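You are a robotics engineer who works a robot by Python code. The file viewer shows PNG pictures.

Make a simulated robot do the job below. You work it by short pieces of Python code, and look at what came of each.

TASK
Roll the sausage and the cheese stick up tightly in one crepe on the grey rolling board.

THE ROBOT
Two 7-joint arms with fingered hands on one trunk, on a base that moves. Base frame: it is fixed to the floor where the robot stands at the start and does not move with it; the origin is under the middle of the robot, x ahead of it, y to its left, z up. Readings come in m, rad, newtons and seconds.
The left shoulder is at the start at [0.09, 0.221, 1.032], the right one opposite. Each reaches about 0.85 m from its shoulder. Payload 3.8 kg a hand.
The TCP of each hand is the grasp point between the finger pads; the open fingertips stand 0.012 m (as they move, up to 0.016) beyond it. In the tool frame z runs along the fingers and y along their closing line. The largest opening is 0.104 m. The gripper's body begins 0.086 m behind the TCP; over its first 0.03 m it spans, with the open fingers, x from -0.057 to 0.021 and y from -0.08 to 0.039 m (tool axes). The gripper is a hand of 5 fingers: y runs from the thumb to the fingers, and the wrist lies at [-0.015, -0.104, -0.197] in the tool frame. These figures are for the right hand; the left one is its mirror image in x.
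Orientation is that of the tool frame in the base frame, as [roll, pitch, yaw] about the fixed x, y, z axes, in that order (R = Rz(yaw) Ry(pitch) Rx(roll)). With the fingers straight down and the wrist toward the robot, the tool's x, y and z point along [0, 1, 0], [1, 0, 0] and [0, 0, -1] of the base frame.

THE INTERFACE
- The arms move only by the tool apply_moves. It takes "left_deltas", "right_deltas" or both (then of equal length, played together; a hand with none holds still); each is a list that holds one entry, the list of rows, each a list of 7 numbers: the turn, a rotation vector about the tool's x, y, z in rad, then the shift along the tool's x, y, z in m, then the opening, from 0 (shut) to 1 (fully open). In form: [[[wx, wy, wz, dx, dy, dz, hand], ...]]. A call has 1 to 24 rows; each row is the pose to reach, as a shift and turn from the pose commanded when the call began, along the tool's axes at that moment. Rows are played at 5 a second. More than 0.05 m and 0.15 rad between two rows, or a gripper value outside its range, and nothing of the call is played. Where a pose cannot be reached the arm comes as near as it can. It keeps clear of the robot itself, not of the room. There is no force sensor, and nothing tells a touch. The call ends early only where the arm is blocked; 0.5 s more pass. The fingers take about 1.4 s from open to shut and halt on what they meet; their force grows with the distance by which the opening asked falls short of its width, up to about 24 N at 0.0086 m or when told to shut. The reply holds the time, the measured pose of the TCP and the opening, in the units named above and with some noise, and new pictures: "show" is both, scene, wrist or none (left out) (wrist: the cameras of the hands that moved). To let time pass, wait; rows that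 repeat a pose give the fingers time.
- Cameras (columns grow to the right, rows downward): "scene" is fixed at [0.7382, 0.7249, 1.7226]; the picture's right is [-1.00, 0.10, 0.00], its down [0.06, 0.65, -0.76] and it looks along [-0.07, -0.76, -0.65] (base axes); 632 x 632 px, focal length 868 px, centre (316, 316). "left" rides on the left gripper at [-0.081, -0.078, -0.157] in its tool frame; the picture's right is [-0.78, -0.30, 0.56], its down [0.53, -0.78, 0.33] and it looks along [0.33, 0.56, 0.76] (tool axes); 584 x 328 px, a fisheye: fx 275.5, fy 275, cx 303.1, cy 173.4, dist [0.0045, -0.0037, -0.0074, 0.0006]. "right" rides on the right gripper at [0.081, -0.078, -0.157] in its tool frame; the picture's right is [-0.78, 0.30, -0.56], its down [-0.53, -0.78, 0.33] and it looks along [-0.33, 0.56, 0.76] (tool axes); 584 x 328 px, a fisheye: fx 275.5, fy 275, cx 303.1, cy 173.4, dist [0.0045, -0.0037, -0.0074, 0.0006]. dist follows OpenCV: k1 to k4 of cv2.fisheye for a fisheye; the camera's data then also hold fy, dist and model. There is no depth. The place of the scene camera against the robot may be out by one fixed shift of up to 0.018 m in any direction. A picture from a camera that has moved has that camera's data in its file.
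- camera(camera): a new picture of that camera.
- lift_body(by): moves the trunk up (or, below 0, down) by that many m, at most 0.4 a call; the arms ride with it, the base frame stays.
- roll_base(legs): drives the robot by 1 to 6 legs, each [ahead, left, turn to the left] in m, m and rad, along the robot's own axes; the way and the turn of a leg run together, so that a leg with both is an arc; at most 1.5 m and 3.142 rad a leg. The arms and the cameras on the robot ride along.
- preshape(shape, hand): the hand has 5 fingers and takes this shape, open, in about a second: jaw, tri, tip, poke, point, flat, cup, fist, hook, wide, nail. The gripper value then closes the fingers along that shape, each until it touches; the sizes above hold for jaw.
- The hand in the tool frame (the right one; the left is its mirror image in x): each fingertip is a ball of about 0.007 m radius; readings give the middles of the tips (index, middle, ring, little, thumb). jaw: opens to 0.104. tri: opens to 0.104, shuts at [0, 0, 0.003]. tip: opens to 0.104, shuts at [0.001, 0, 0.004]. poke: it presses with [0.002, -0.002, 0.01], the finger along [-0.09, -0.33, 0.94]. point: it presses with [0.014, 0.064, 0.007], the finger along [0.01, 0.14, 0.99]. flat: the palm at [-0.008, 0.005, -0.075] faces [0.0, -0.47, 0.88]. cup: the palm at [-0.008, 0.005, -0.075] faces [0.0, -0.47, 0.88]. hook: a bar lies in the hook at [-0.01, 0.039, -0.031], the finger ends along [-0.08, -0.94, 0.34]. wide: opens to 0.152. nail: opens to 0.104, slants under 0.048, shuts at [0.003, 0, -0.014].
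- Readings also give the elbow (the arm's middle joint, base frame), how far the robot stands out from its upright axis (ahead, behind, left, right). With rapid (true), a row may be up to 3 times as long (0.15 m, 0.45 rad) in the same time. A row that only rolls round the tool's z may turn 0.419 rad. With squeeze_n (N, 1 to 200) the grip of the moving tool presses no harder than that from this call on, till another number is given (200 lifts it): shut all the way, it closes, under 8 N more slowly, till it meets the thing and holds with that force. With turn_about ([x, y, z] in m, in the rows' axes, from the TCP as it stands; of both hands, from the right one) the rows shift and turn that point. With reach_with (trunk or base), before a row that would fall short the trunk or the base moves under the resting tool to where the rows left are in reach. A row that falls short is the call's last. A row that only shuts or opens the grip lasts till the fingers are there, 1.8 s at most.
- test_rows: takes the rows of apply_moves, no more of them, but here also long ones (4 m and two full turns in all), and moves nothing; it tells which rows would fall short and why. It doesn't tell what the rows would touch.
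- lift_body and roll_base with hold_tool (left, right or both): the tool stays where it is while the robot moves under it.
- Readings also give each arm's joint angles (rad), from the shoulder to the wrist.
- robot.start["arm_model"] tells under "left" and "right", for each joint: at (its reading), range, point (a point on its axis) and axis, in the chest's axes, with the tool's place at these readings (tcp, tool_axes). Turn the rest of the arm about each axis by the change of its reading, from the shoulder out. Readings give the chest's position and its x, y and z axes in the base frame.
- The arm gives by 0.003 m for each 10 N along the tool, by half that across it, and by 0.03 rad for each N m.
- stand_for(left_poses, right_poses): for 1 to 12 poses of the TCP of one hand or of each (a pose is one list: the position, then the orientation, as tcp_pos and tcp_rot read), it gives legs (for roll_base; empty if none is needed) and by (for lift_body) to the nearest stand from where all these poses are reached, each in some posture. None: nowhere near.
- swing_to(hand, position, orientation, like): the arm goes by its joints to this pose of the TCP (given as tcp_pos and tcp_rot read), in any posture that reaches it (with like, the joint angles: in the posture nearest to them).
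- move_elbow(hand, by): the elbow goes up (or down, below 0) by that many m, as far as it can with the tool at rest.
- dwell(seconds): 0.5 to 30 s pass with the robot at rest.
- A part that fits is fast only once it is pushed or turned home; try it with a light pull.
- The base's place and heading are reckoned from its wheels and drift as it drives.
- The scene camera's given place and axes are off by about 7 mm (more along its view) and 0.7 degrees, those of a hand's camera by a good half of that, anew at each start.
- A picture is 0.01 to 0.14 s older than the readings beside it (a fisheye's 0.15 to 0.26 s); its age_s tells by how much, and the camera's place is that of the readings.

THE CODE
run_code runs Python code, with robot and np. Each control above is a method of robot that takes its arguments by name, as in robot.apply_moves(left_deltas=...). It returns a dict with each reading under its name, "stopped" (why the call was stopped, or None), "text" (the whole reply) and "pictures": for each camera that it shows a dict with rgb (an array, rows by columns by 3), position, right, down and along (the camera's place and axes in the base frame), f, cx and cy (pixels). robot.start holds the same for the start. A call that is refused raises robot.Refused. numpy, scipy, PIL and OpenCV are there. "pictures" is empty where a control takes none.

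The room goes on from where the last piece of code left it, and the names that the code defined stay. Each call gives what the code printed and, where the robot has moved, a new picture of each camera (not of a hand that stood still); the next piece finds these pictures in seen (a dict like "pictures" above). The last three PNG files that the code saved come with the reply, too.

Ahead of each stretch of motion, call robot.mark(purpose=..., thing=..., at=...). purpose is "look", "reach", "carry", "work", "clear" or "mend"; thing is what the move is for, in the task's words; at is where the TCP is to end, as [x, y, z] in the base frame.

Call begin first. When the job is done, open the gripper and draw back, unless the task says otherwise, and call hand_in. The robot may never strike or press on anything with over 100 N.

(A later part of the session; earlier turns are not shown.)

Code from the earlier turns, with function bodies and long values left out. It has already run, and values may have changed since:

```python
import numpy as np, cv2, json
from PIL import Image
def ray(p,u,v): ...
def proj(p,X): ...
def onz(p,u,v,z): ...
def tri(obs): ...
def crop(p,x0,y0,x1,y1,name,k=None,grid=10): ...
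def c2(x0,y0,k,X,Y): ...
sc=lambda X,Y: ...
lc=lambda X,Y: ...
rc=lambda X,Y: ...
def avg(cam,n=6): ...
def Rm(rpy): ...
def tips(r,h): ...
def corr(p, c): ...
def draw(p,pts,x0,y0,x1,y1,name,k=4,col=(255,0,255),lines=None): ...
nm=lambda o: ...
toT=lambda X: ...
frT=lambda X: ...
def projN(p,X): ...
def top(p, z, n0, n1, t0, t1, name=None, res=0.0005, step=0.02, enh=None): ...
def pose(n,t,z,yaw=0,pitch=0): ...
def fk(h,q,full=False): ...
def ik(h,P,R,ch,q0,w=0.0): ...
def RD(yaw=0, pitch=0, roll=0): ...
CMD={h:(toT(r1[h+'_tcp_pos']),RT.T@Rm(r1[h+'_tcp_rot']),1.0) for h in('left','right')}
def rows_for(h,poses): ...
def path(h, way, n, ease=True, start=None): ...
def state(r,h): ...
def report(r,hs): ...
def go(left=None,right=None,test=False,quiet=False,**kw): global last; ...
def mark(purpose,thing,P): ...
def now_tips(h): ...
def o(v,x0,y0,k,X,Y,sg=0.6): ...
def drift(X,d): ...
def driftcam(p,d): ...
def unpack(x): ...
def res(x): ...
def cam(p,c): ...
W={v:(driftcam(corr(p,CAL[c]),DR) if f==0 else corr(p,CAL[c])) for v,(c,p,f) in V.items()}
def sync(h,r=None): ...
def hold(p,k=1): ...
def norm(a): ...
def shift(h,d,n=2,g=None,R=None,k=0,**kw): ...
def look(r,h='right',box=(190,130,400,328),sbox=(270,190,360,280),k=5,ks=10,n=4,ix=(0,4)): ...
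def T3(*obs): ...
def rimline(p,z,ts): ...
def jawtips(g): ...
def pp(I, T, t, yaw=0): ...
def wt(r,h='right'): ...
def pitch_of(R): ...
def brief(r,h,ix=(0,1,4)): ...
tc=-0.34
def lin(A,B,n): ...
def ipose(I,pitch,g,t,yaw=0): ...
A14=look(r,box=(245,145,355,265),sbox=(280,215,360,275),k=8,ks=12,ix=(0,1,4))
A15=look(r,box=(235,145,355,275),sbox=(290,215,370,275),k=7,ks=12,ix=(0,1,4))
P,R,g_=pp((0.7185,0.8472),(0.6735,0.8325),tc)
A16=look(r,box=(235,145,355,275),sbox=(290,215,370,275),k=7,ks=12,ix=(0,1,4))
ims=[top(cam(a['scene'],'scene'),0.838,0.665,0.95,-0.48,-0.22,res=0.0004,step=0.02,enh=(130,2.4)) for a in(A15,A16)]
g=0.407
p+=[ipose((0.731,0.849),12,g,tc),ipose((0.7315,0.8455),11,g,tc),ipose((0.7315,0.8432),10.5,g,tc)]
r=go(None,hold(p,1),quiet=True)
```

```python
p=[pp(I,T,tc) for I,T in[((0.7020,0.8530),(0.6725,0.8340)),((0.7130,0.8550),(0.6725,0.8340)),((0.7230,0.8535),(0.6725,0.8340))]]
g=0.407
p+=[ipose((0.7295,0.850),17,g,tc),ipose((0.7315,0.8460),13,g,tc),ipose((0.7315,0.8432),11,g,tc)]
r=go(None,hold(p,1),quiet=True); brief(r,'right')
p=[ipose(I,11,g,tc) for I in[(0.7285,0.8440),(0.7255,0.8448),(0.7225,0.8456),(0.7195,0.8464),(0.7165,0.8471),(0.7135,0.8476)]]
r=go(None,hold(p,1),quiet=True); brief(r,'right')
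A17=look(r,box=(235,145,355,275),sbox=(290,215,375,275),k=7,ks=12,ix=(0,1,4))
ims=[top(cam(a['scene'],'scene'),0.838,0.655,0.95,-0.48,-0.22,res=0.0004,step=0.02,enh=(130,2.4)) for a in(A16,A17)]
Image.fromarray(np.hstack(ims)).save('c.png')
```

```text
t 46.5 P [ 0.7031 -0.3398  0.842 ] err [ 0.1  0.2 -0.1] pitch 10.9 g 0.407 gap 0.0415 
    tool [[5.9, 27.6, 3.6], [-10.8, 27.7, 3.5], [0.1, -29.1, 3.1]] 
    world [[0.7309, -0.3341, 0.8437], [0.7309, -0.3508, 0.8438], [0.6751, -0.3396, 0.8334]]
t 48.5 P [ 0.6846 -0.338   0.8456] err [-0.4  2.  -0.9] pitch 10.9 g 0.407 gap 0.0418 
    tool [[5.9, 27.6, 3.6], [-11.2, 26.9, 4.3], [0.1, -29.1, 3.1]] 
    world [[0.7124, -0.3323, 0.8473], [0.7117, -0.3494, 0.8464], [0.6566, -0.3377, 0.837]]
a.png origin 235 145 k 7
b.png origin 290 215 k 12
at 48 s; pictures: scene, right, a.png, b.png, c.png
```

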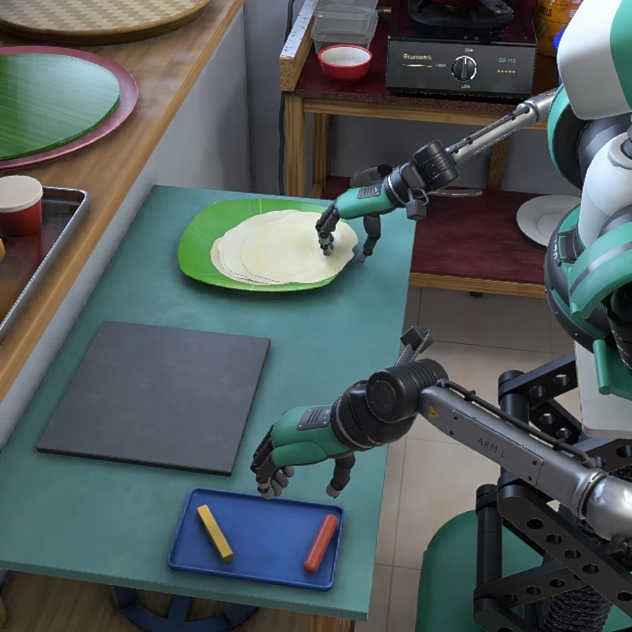

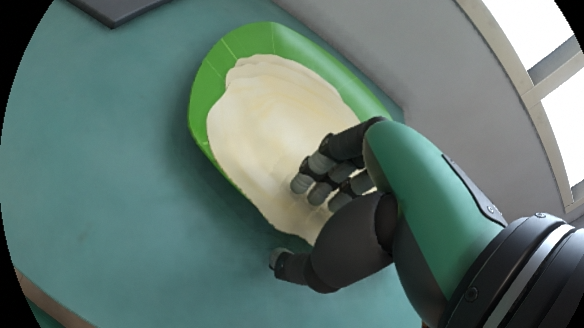

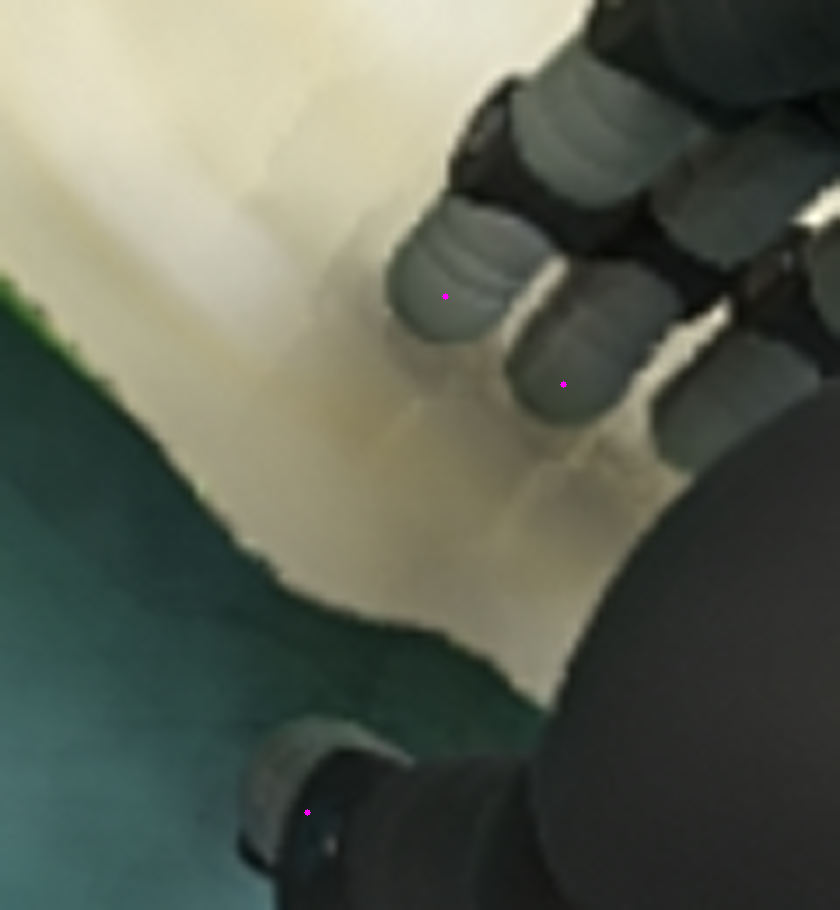

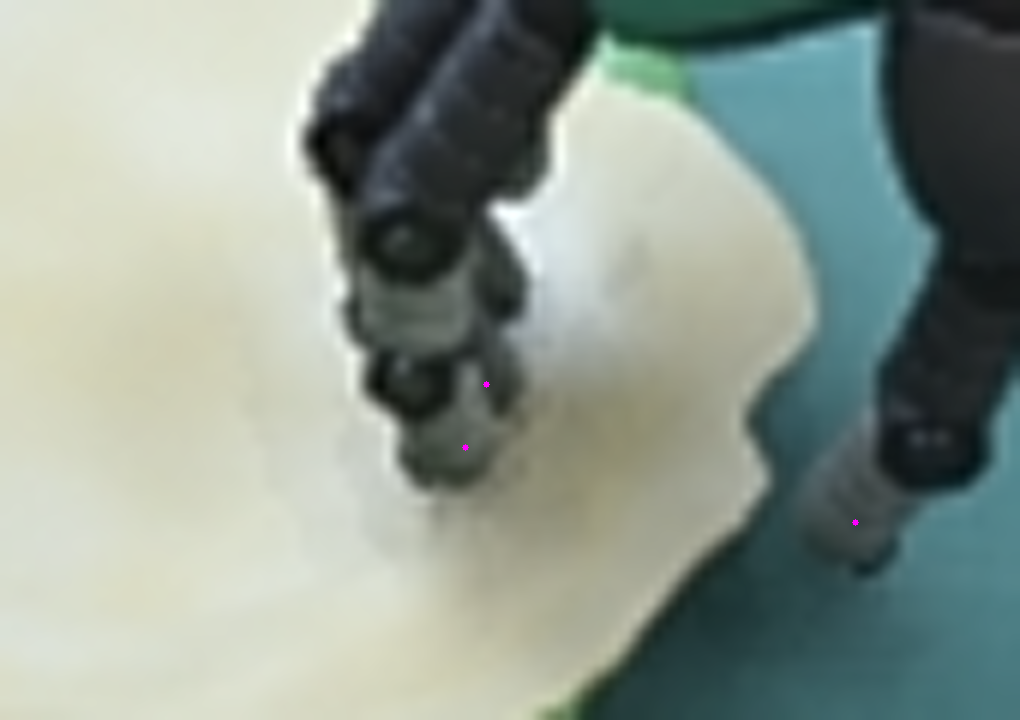

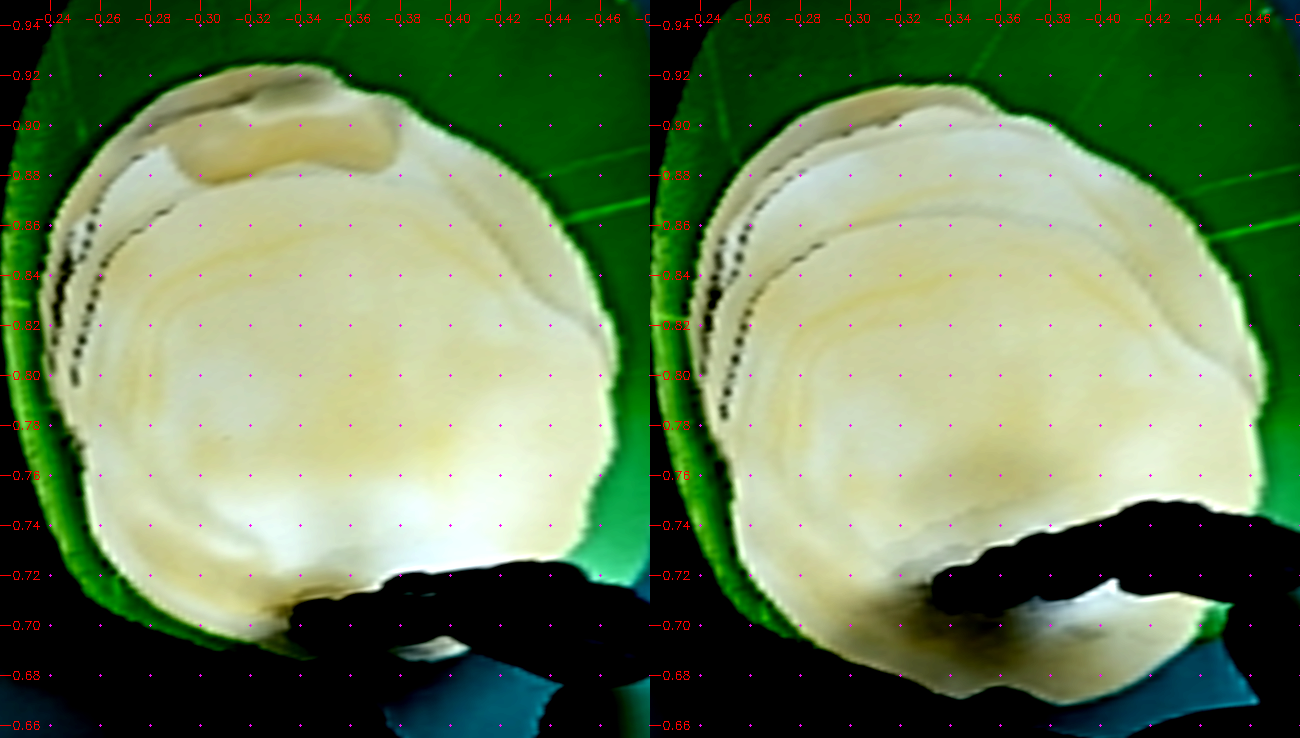

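```python
mark('work','crepe',(0.675,-0.34,0.847))
p=[ipose(I,11,g,tc) for I in[(0.7135,0.8464),(0.7110,0.8469),(0.7085,0.8475),(0.7060,0.8480),(0.7035,0.8482)]]
r=go(None,hold(p,1),quiet=True); brief(r,'right')
A18=look(r,box=(235,145,355,275),sbox=(290,215,375,275),k=7,ks=12,ix=(0,1,4))
ims=[top(cam(a['scene'],'scene'),0.844,0.645,0.95,-0.48,-0.22,res=0.0004,step=0.02,enh=(130,2.4)) for a in(A17,A18)]
Image.fromarray(np.hstack(ims)).save('c.png')
```

```text
t 50.1 P [ 0.6754 -0.3397  0.8479] err [0.4 0.3 0.8] pitch 11.0 g 0.407 gap 0.0425 
    tool [[5.9, 29.0, 4.5], [-11.1, 29.2, 3.7], [0.1, -29.1, 3.1]] 
    world [[0.7048, -0.334, 0.849], [0.7047, -0.351, 0.8498], [0.6474, -0.3394, 0.8393]]
a.png origin 235 145 k 7
b.png origin 290 215 k 12
at 50 s; pictures: scene, right, a.png, b.png, c.png
```

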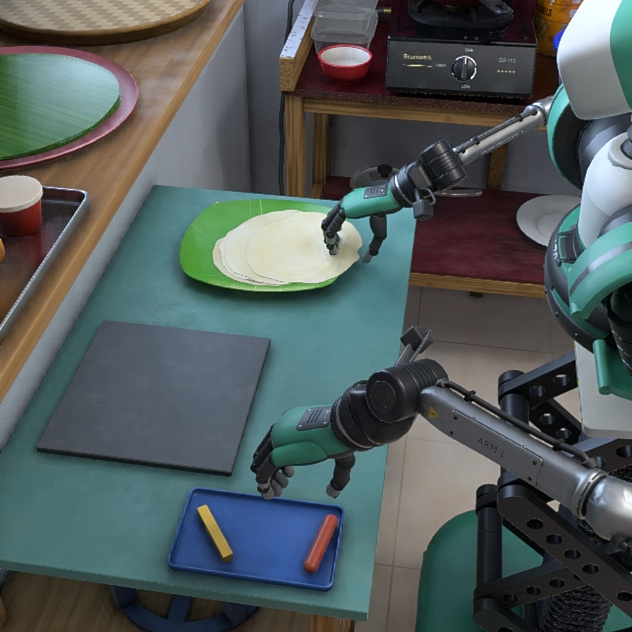

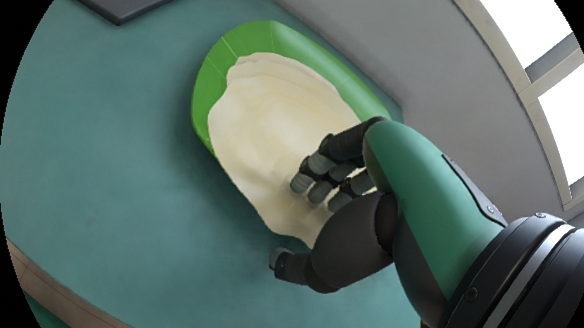

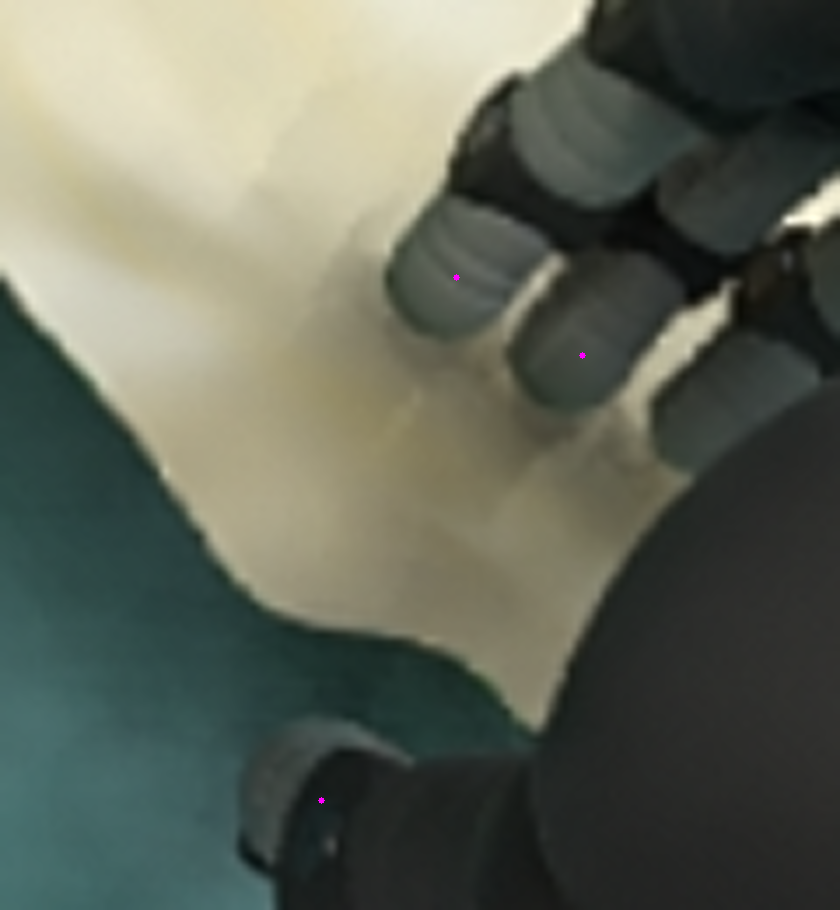

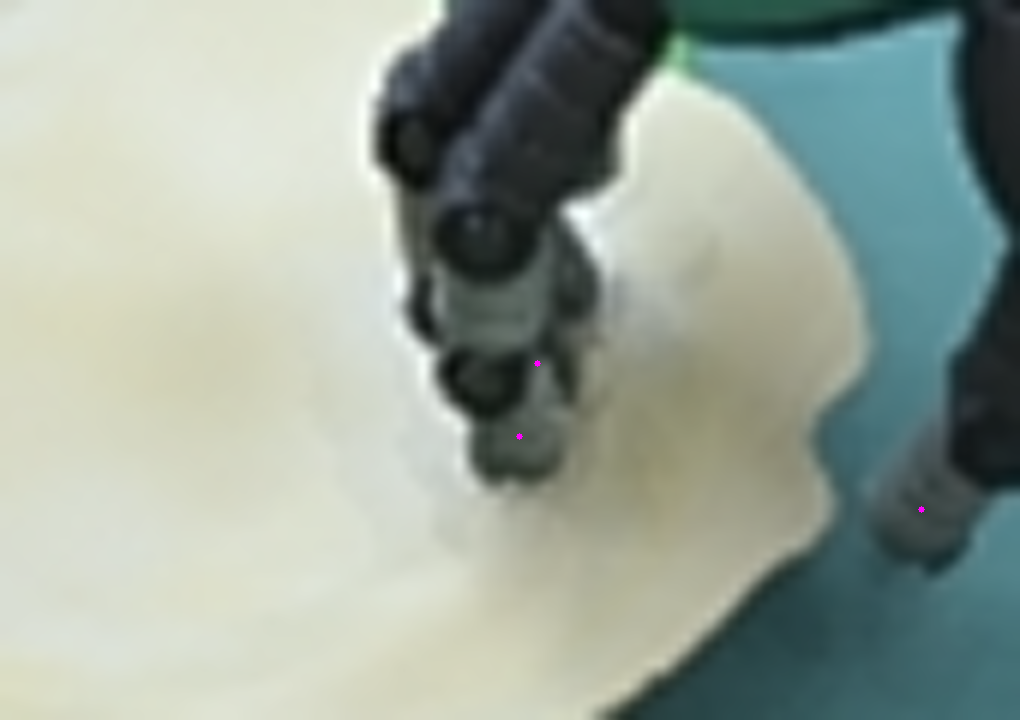

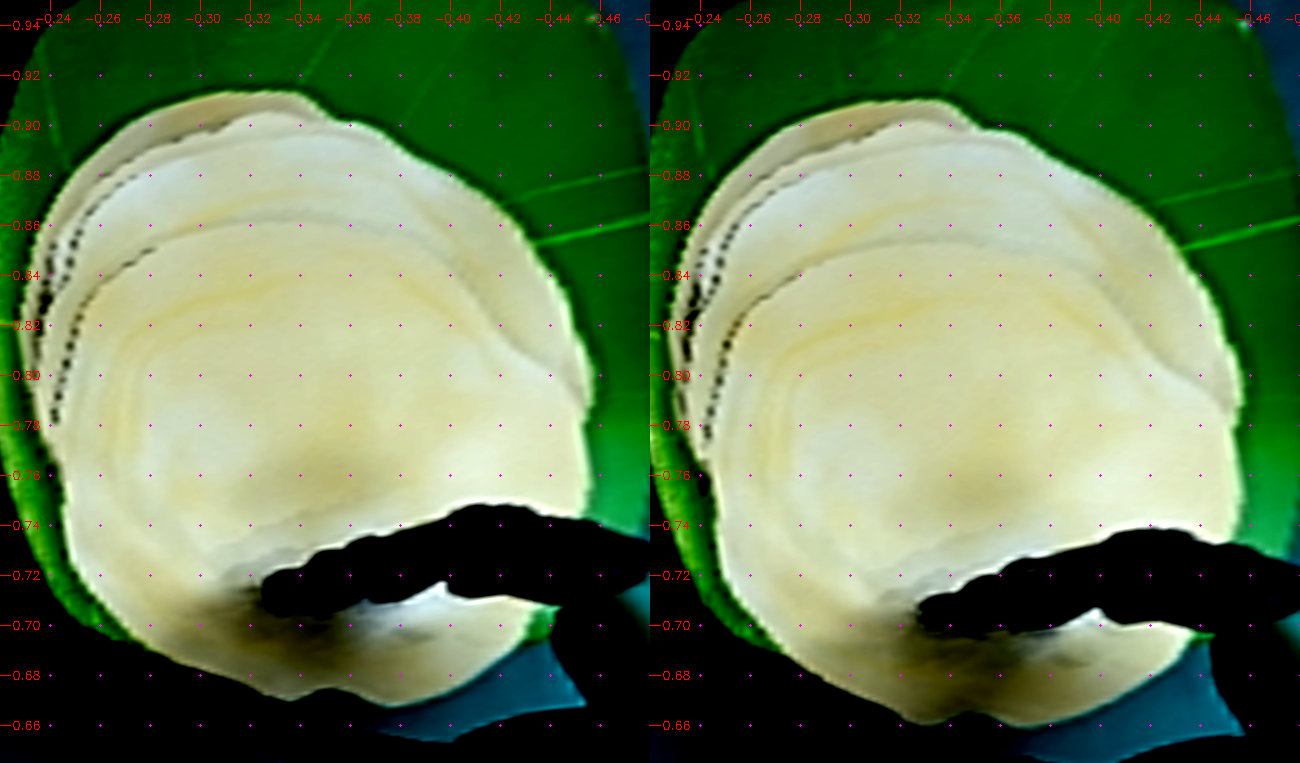

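```python
r18=r
W['S']=cam(A18['scene'],'scene'); W['Rn']=cam(A18['right'],'right')
print('lobe',T3(('S',290,215,12,836,508),('Rn',235,145,7,270,607)))
print('notch',T3(('S',290,215,12,812,440),('Rn',235,145,7,430,645)))
print('thumb',T3(('S',290,215,12,921,515),('Rn',235,145,7,315,795)))
print('index',T3(('S',290,215,12,517,440),('Rn',235,145,7,444,283)))
# plate shift from the bright seam's rim end
crop(A18['scene'],165,190,375,300,'a.png',6)
```

```text
lobe (array([ 0.658 , -0.3248,  0.8485]), [array([0.1, 0. ]), array([ 0.3, -0.2])])
notch (array([ 0.6637, -0.3424,  0.8473]), [array([ 0.1, -0. ]), array([ 0.1, -0.1])])
thumb (array([ 0.6474, -0.3386,  0.8391]), [array([-0.1, -0.2]), array([-0.3,  0.3])])
index (array([ 0.7048, -0.3338,  0.8479]), [array([0.2, 0.2]), array([ 0.7, -0.3])])
a.png origin 165 190 k 6
at 50 s; pictures: a.png
```

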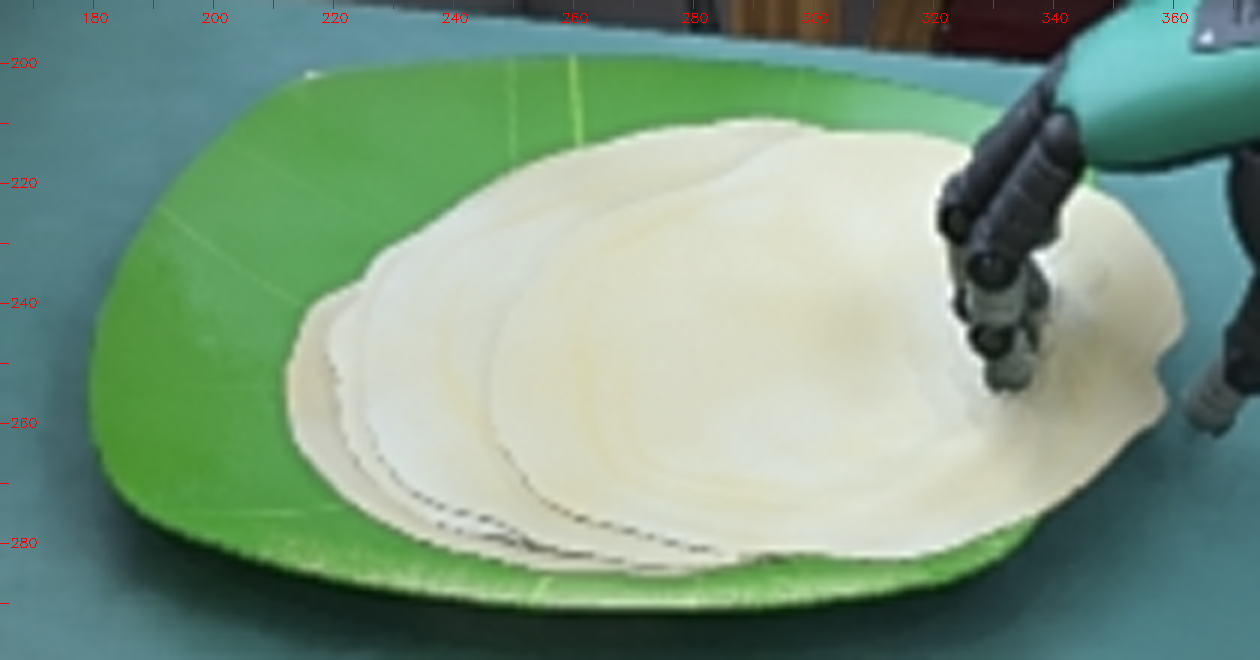

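```python
mark('reach','crepe',(0.668,-0.367,0.848))
p=[ipose(I,11,g,tc) for I in[(0.7005,0.8479),(0.6975,0.8476)]]
p+=[ipose((0.6965,0.851),16,g,tc)]
tc=-0.367
p+=[pp(I,T,t) for I,T,t in[((0.693,0.855),(0.643,0.8345),-0.346),((0.689,0.857),(0.645,0.833),-0.354),((0.685,0.8585),(0.648,0.8325),-0.361),((0.682,0.8595),(0.651,0.8325),-0.366),((0.680,0.860),(0.6535,0.8325),tc)]]
print([(round(float(pitch_of(R)),1),round(g_,3)) for P,R,g_ in p])
r=go(None,hold(p,2),quiet=True); brief(r,'right'); print(np.round(toT(r['right_elbow']),3))
A19=look(r,box=(215,135,355,275),sbox=(300,205,400,285),k=7,ks=11,ix=(0,1,4))
```

```text
[(11.0, 0.407), (11.0, 0.407), (16.0, 0.407), (23.2, 0.38), (29.6, 0.342), (36.2, 0.295), (42.3, 0.256), (47.4, 0.228)]
t 52.8 P [ 0.6637 -0.3667  0.8503] err [-0.3  0.3  1.2] pitch 47.2 g 0.228 gap 0.0252 
    tool [[6.1, 19.4, 3.8], [-10.8, 19.4, 4.4], [0.0, -18.6, 1.8]] 
    world [[0.6796, -0.3606, 0.862], [0.6801, -0.3775, 0.8615], [0.6523, -0.3667, 0.8354]]
[ 0.123 -0.382  0.958]
a.png origin 215 135 k 7
b.png origin 300 205 k 11
at 53 s; pictures: scene, right, a.png, b.png
```

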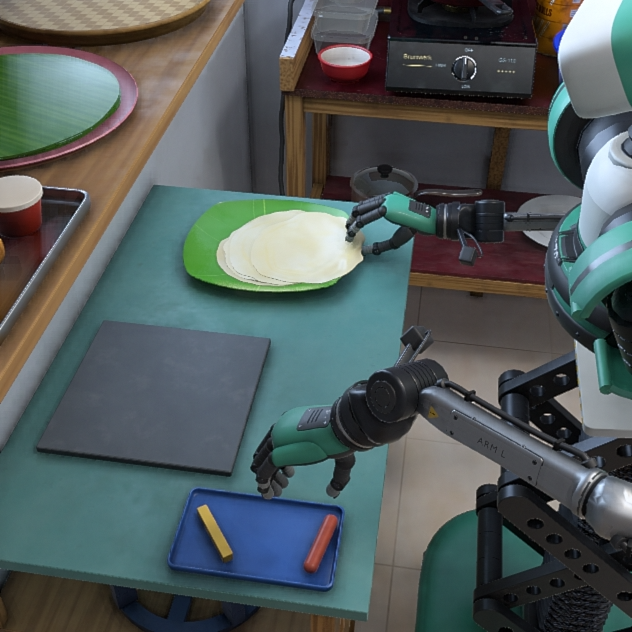

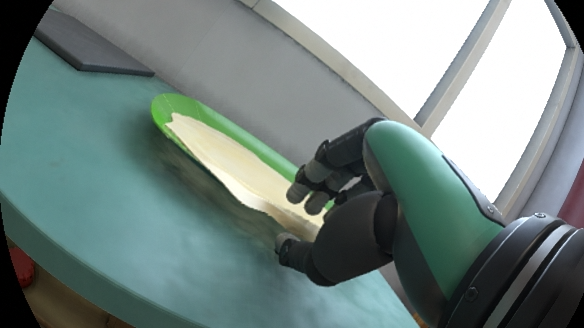

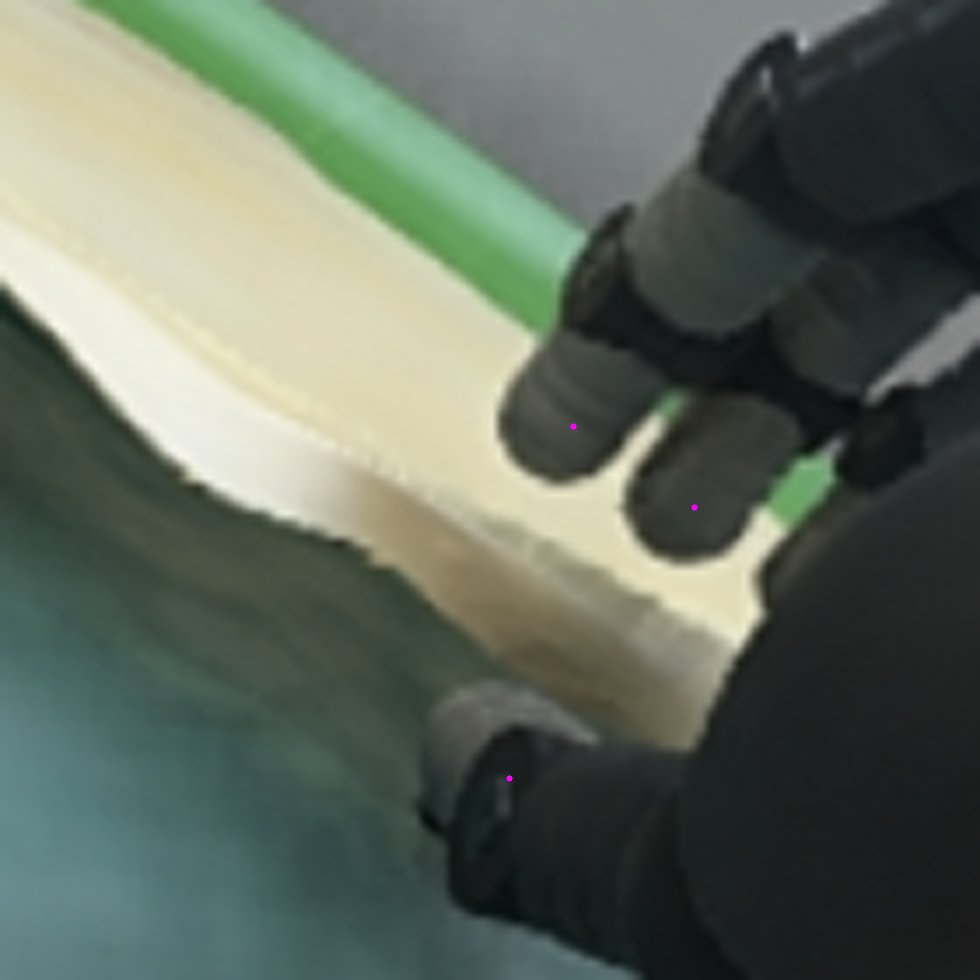

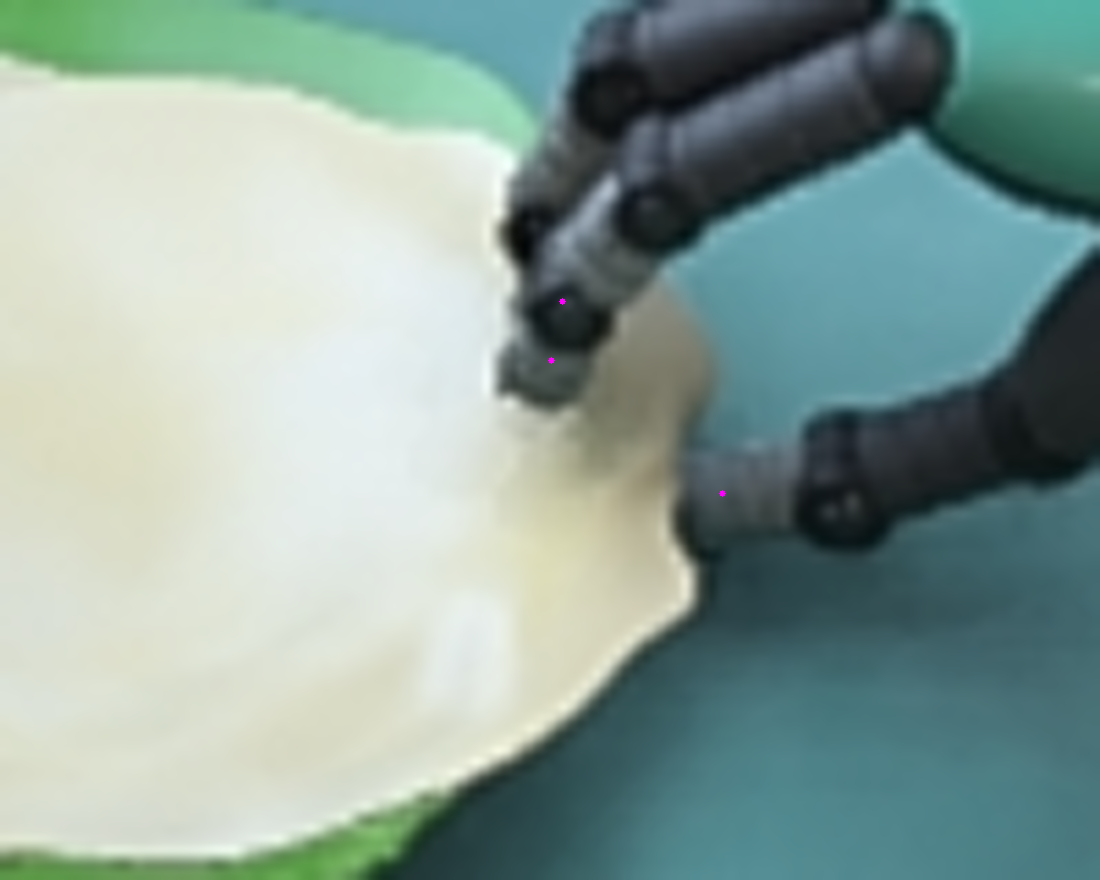

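```python
r19=r
W['S']=cam(A19['scene'],'scene'); W['Rn']=cam(A19['right'],'right')
print('lobe',T3(('S',300,205,11,698,595),('Rn',215,135,7,195,480)))
print('notch',T3(('S',300,205,11,673,515),('Rn',215,135,7,352,543)))
print('thumb',T3(('S',300,205,11,722,500),('Rn',215,135,7,495,757)))
print('index',T3(('S',300,205,11,549,366),('Rn',215,135,7,558,424)))
# rays of the scene outline, drawn into the wrist picture at several heights
pts=[];lines=[]
for X,Y in[(683,450),(700,410),(716,375),(705,335),(680,295)]:
    ln=[onz(W['S'],*c2(300,205,11,X,Y),z) for z in(0.830,0.835,0.840,0.845,0.850)]; pts+=ln; lines.append(ln); print((X,Y),[np.round(toT(q)[:2],4) for q in ln])
draw(W['Rn'],pts,240,185,340,275,'a.png',10,lines=lines)
crop(A19['scene'],165,190,375,300,'b.png',6)
```

```text
lobe (array([ 0.6516, -0.3249,  0.8458]), [array([ 0. , -0.1]), array([-0., -0.])])
notch (array([ 0.6576, -0.3422,  0.8469]), [array([0. , 0.4]), array([ 1.2, -0.5])])
thumb (array([ 0.6519, -0.3637,  0.8366]), [array([ 0. , -0.2]), array([-0.4,  0.1])])
index (array([ 0.6798, -0.3593,  0.8615]), [array([0. , 0.1]), array([ 0.3, -0.1])])
(683, 450) [array([ 0.6604, -0.385 ]), array([ 0.6598, -0.3779]), array([ 0.6591, -0.3709]), array([ 0.6585, -0.3639]), array([ 0.6579, -0.3569])]
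(700, 410) [array([ 0.659 , -0.3965]), array([ 0.6584, -0.3894]), array([ 0.6577, -0.3823]), array([ 0.6571, -0.3752]), array([ 0.6565, -0.3681])]
(716, 375) [array([ 0.6576, -0.4066]), array([ 0.6569, -0.3995]), array([ 0.6563, -0.3923]), array([ 0.6557, -0.3852]), array([ 0.6551, -0.3781])]
(705, 335) [array([ 0.6606, -0.4176]), array([ 0.66  , -0.4104]), array([ 0.6594, -0.4032]), array([ 0.6588, -0.396 ]), array([ 0.6581, -0.3888])]
(680, 295) [array([ 0.666 , -0.4283]), array([ 0.6653, -0.421 ]), array([ 0.6647, -0.4137]), array([ 0.664 , -0.4065]), array([ 0.6634, -0.3992])]
a.png origin 240 185 k 10
b.png origin 165 190 k 6
at 53 s; pictures: a.png, b.png
```

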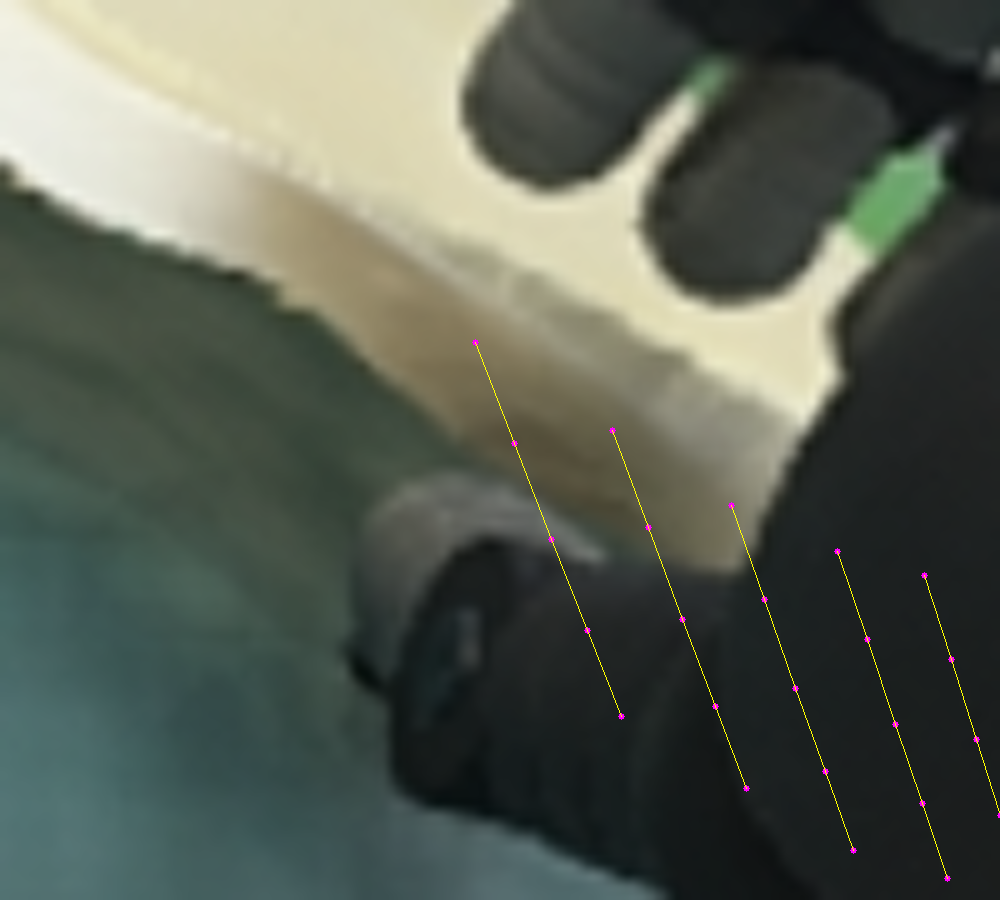

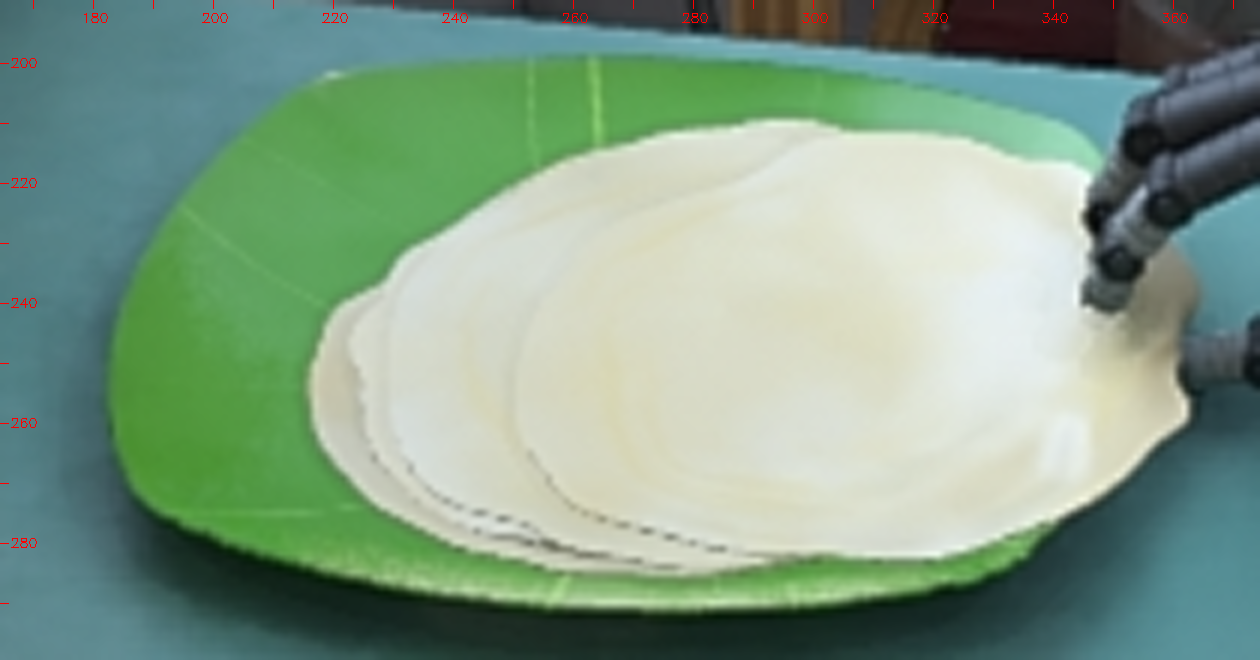

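```python
mark('reach','crepe',(0.662,-0.329,0.850))
P,R,g=CMD['right']; R=RD(0,46)
p=[(np.array(q),R,g) for q in[(0.6615,-0.364,0.8468),(0.6610,-0.352,0.8462),(0.6612,-0.339,0.8465),(0.6620,-0.330,0.8475),(0.6625,-0.329,0.8485)]]
p+=[(np.array([0.6625,-0.329,z]),R,g_) for z,g_ in[(0.8492,0.18),(0.8498,0.135),(0.8502,0.09),(0.8504,0.045),(0.8504,0.0),(0.8504,0.0),(0.8504,0.0)]]
r=go(None,p,quiet=True,squeeze_n=6); brief(r,'right')
A20=look(r,box=(215,135,355,275),sbox=(300,205,400,285),k=7,ks=11,ix=None)
```

```text
t 57.2 P [ 0.664  -0.3293  0.8508] err [ 1.5 -0.3  0.4] pitch 46.2 g 0.000 gap 0.0 
    tool [[6.3, 3.9, 4.9], [-11.9, 3.8, 3.7], [-0.5, -10.2, 4.8]] 
    world [[0.6702, -0.323, 0.8502], [0.6693, -0.3412, 0.851], [0.6604, -0.3298, 0.8401]]
a.png origin 215 135 k 7
b.png origin 300 205 k 11
at 58 s; pictures: scene, right, a.png, b.png
```

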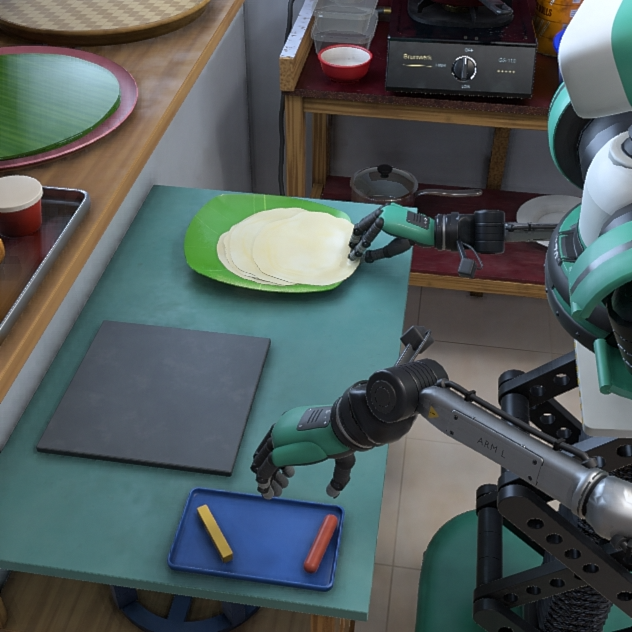

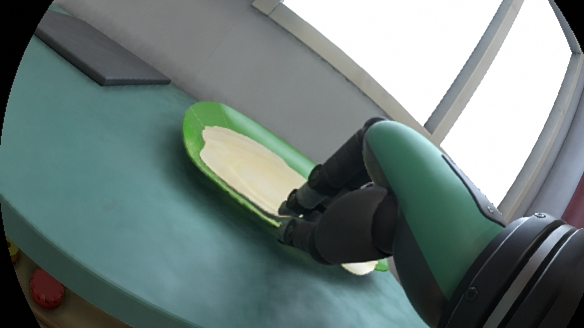

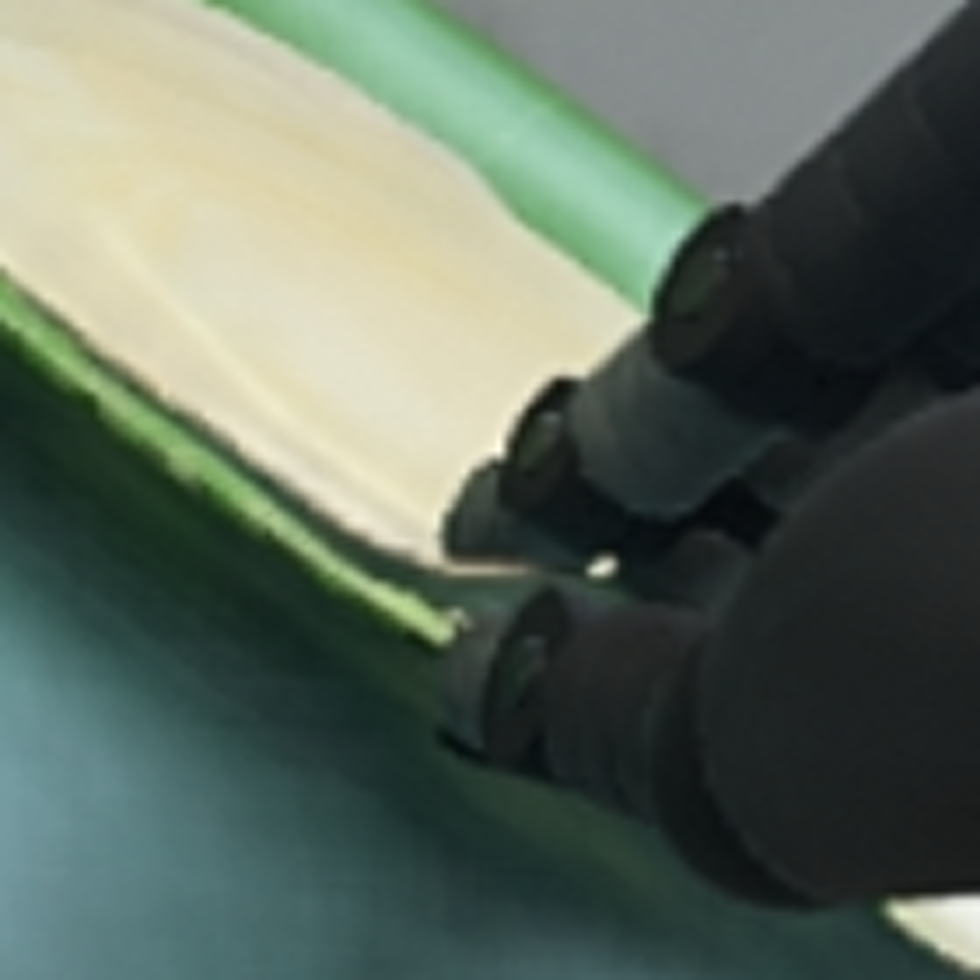

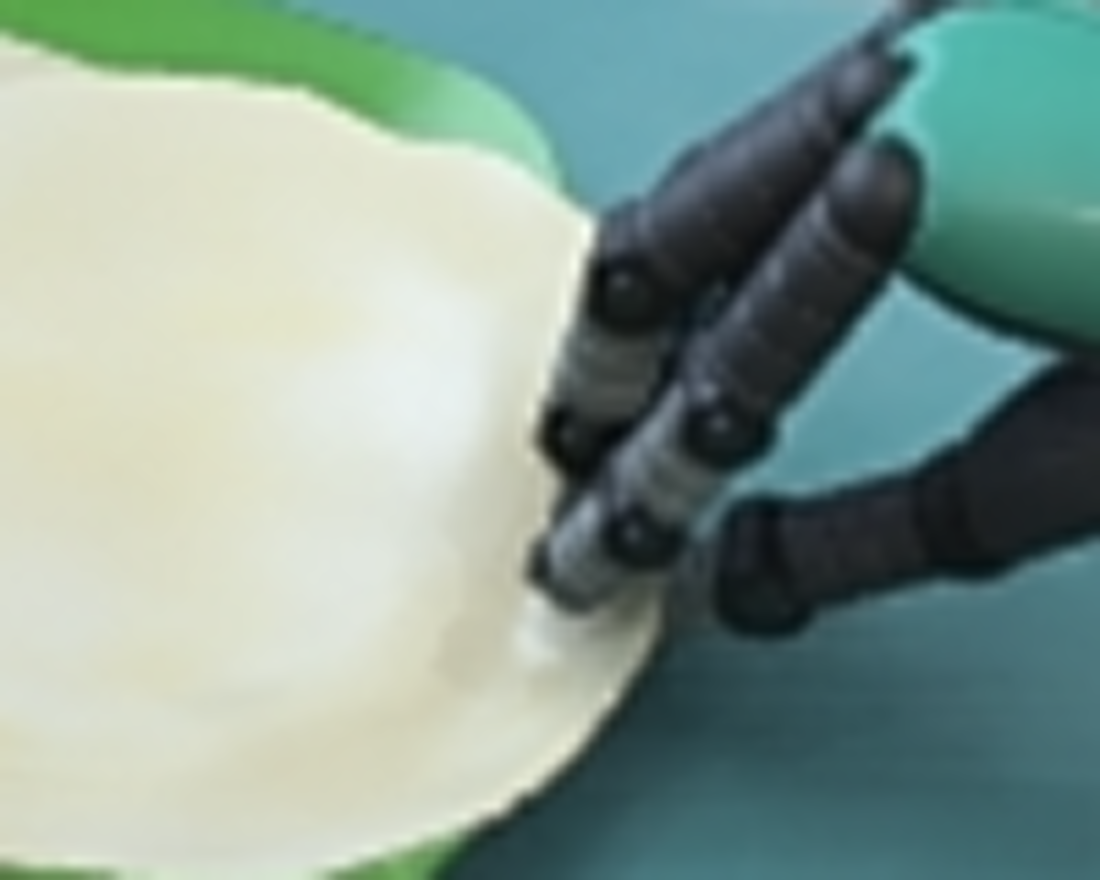

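```python
mark('mend','crepe',(0.657,-0.329,0.857))
P,R,g=CMD['right']
p=[(P+d,R,0.0) for d in np.array([(-0.0012,0,0.002),(-0.0025,0,0.004),(-0.004,0,0.0055),(-0.0055,0,0.007)])]
r=go(None,hold(p,2),quiet=True); brief(r,'right')
A21=look(r,box=(215,135,355,275),sbox=(165,185,400,300),k=7,ks=5,ix=None)
crop(A21['scene'],320,215,395,280,'c.png',13)
```

```text
t 59.4 P [ 0.6576 -0.3288  0.8566] err [ 0.6  0.2 -0.8] pitch 46.2 g 0.000 gap 0.0 
    tool [[6.5, 4.7, 3.1], [-10.6, 2.6, 4.6], [0.3, -9.1, 4.6]] 
    world [[0.6631, -0.3223, 0.8578], [0.6627, -0.3394, 0.8553], [0.6546, -0.3285, 0.8469]]
a.png origin 215 135 k 7
b.png origin 165 185 k 5
c.png origin 320 215 k 13
at 61 s; pictures: scene, right, a.png, b.png, c.png
```

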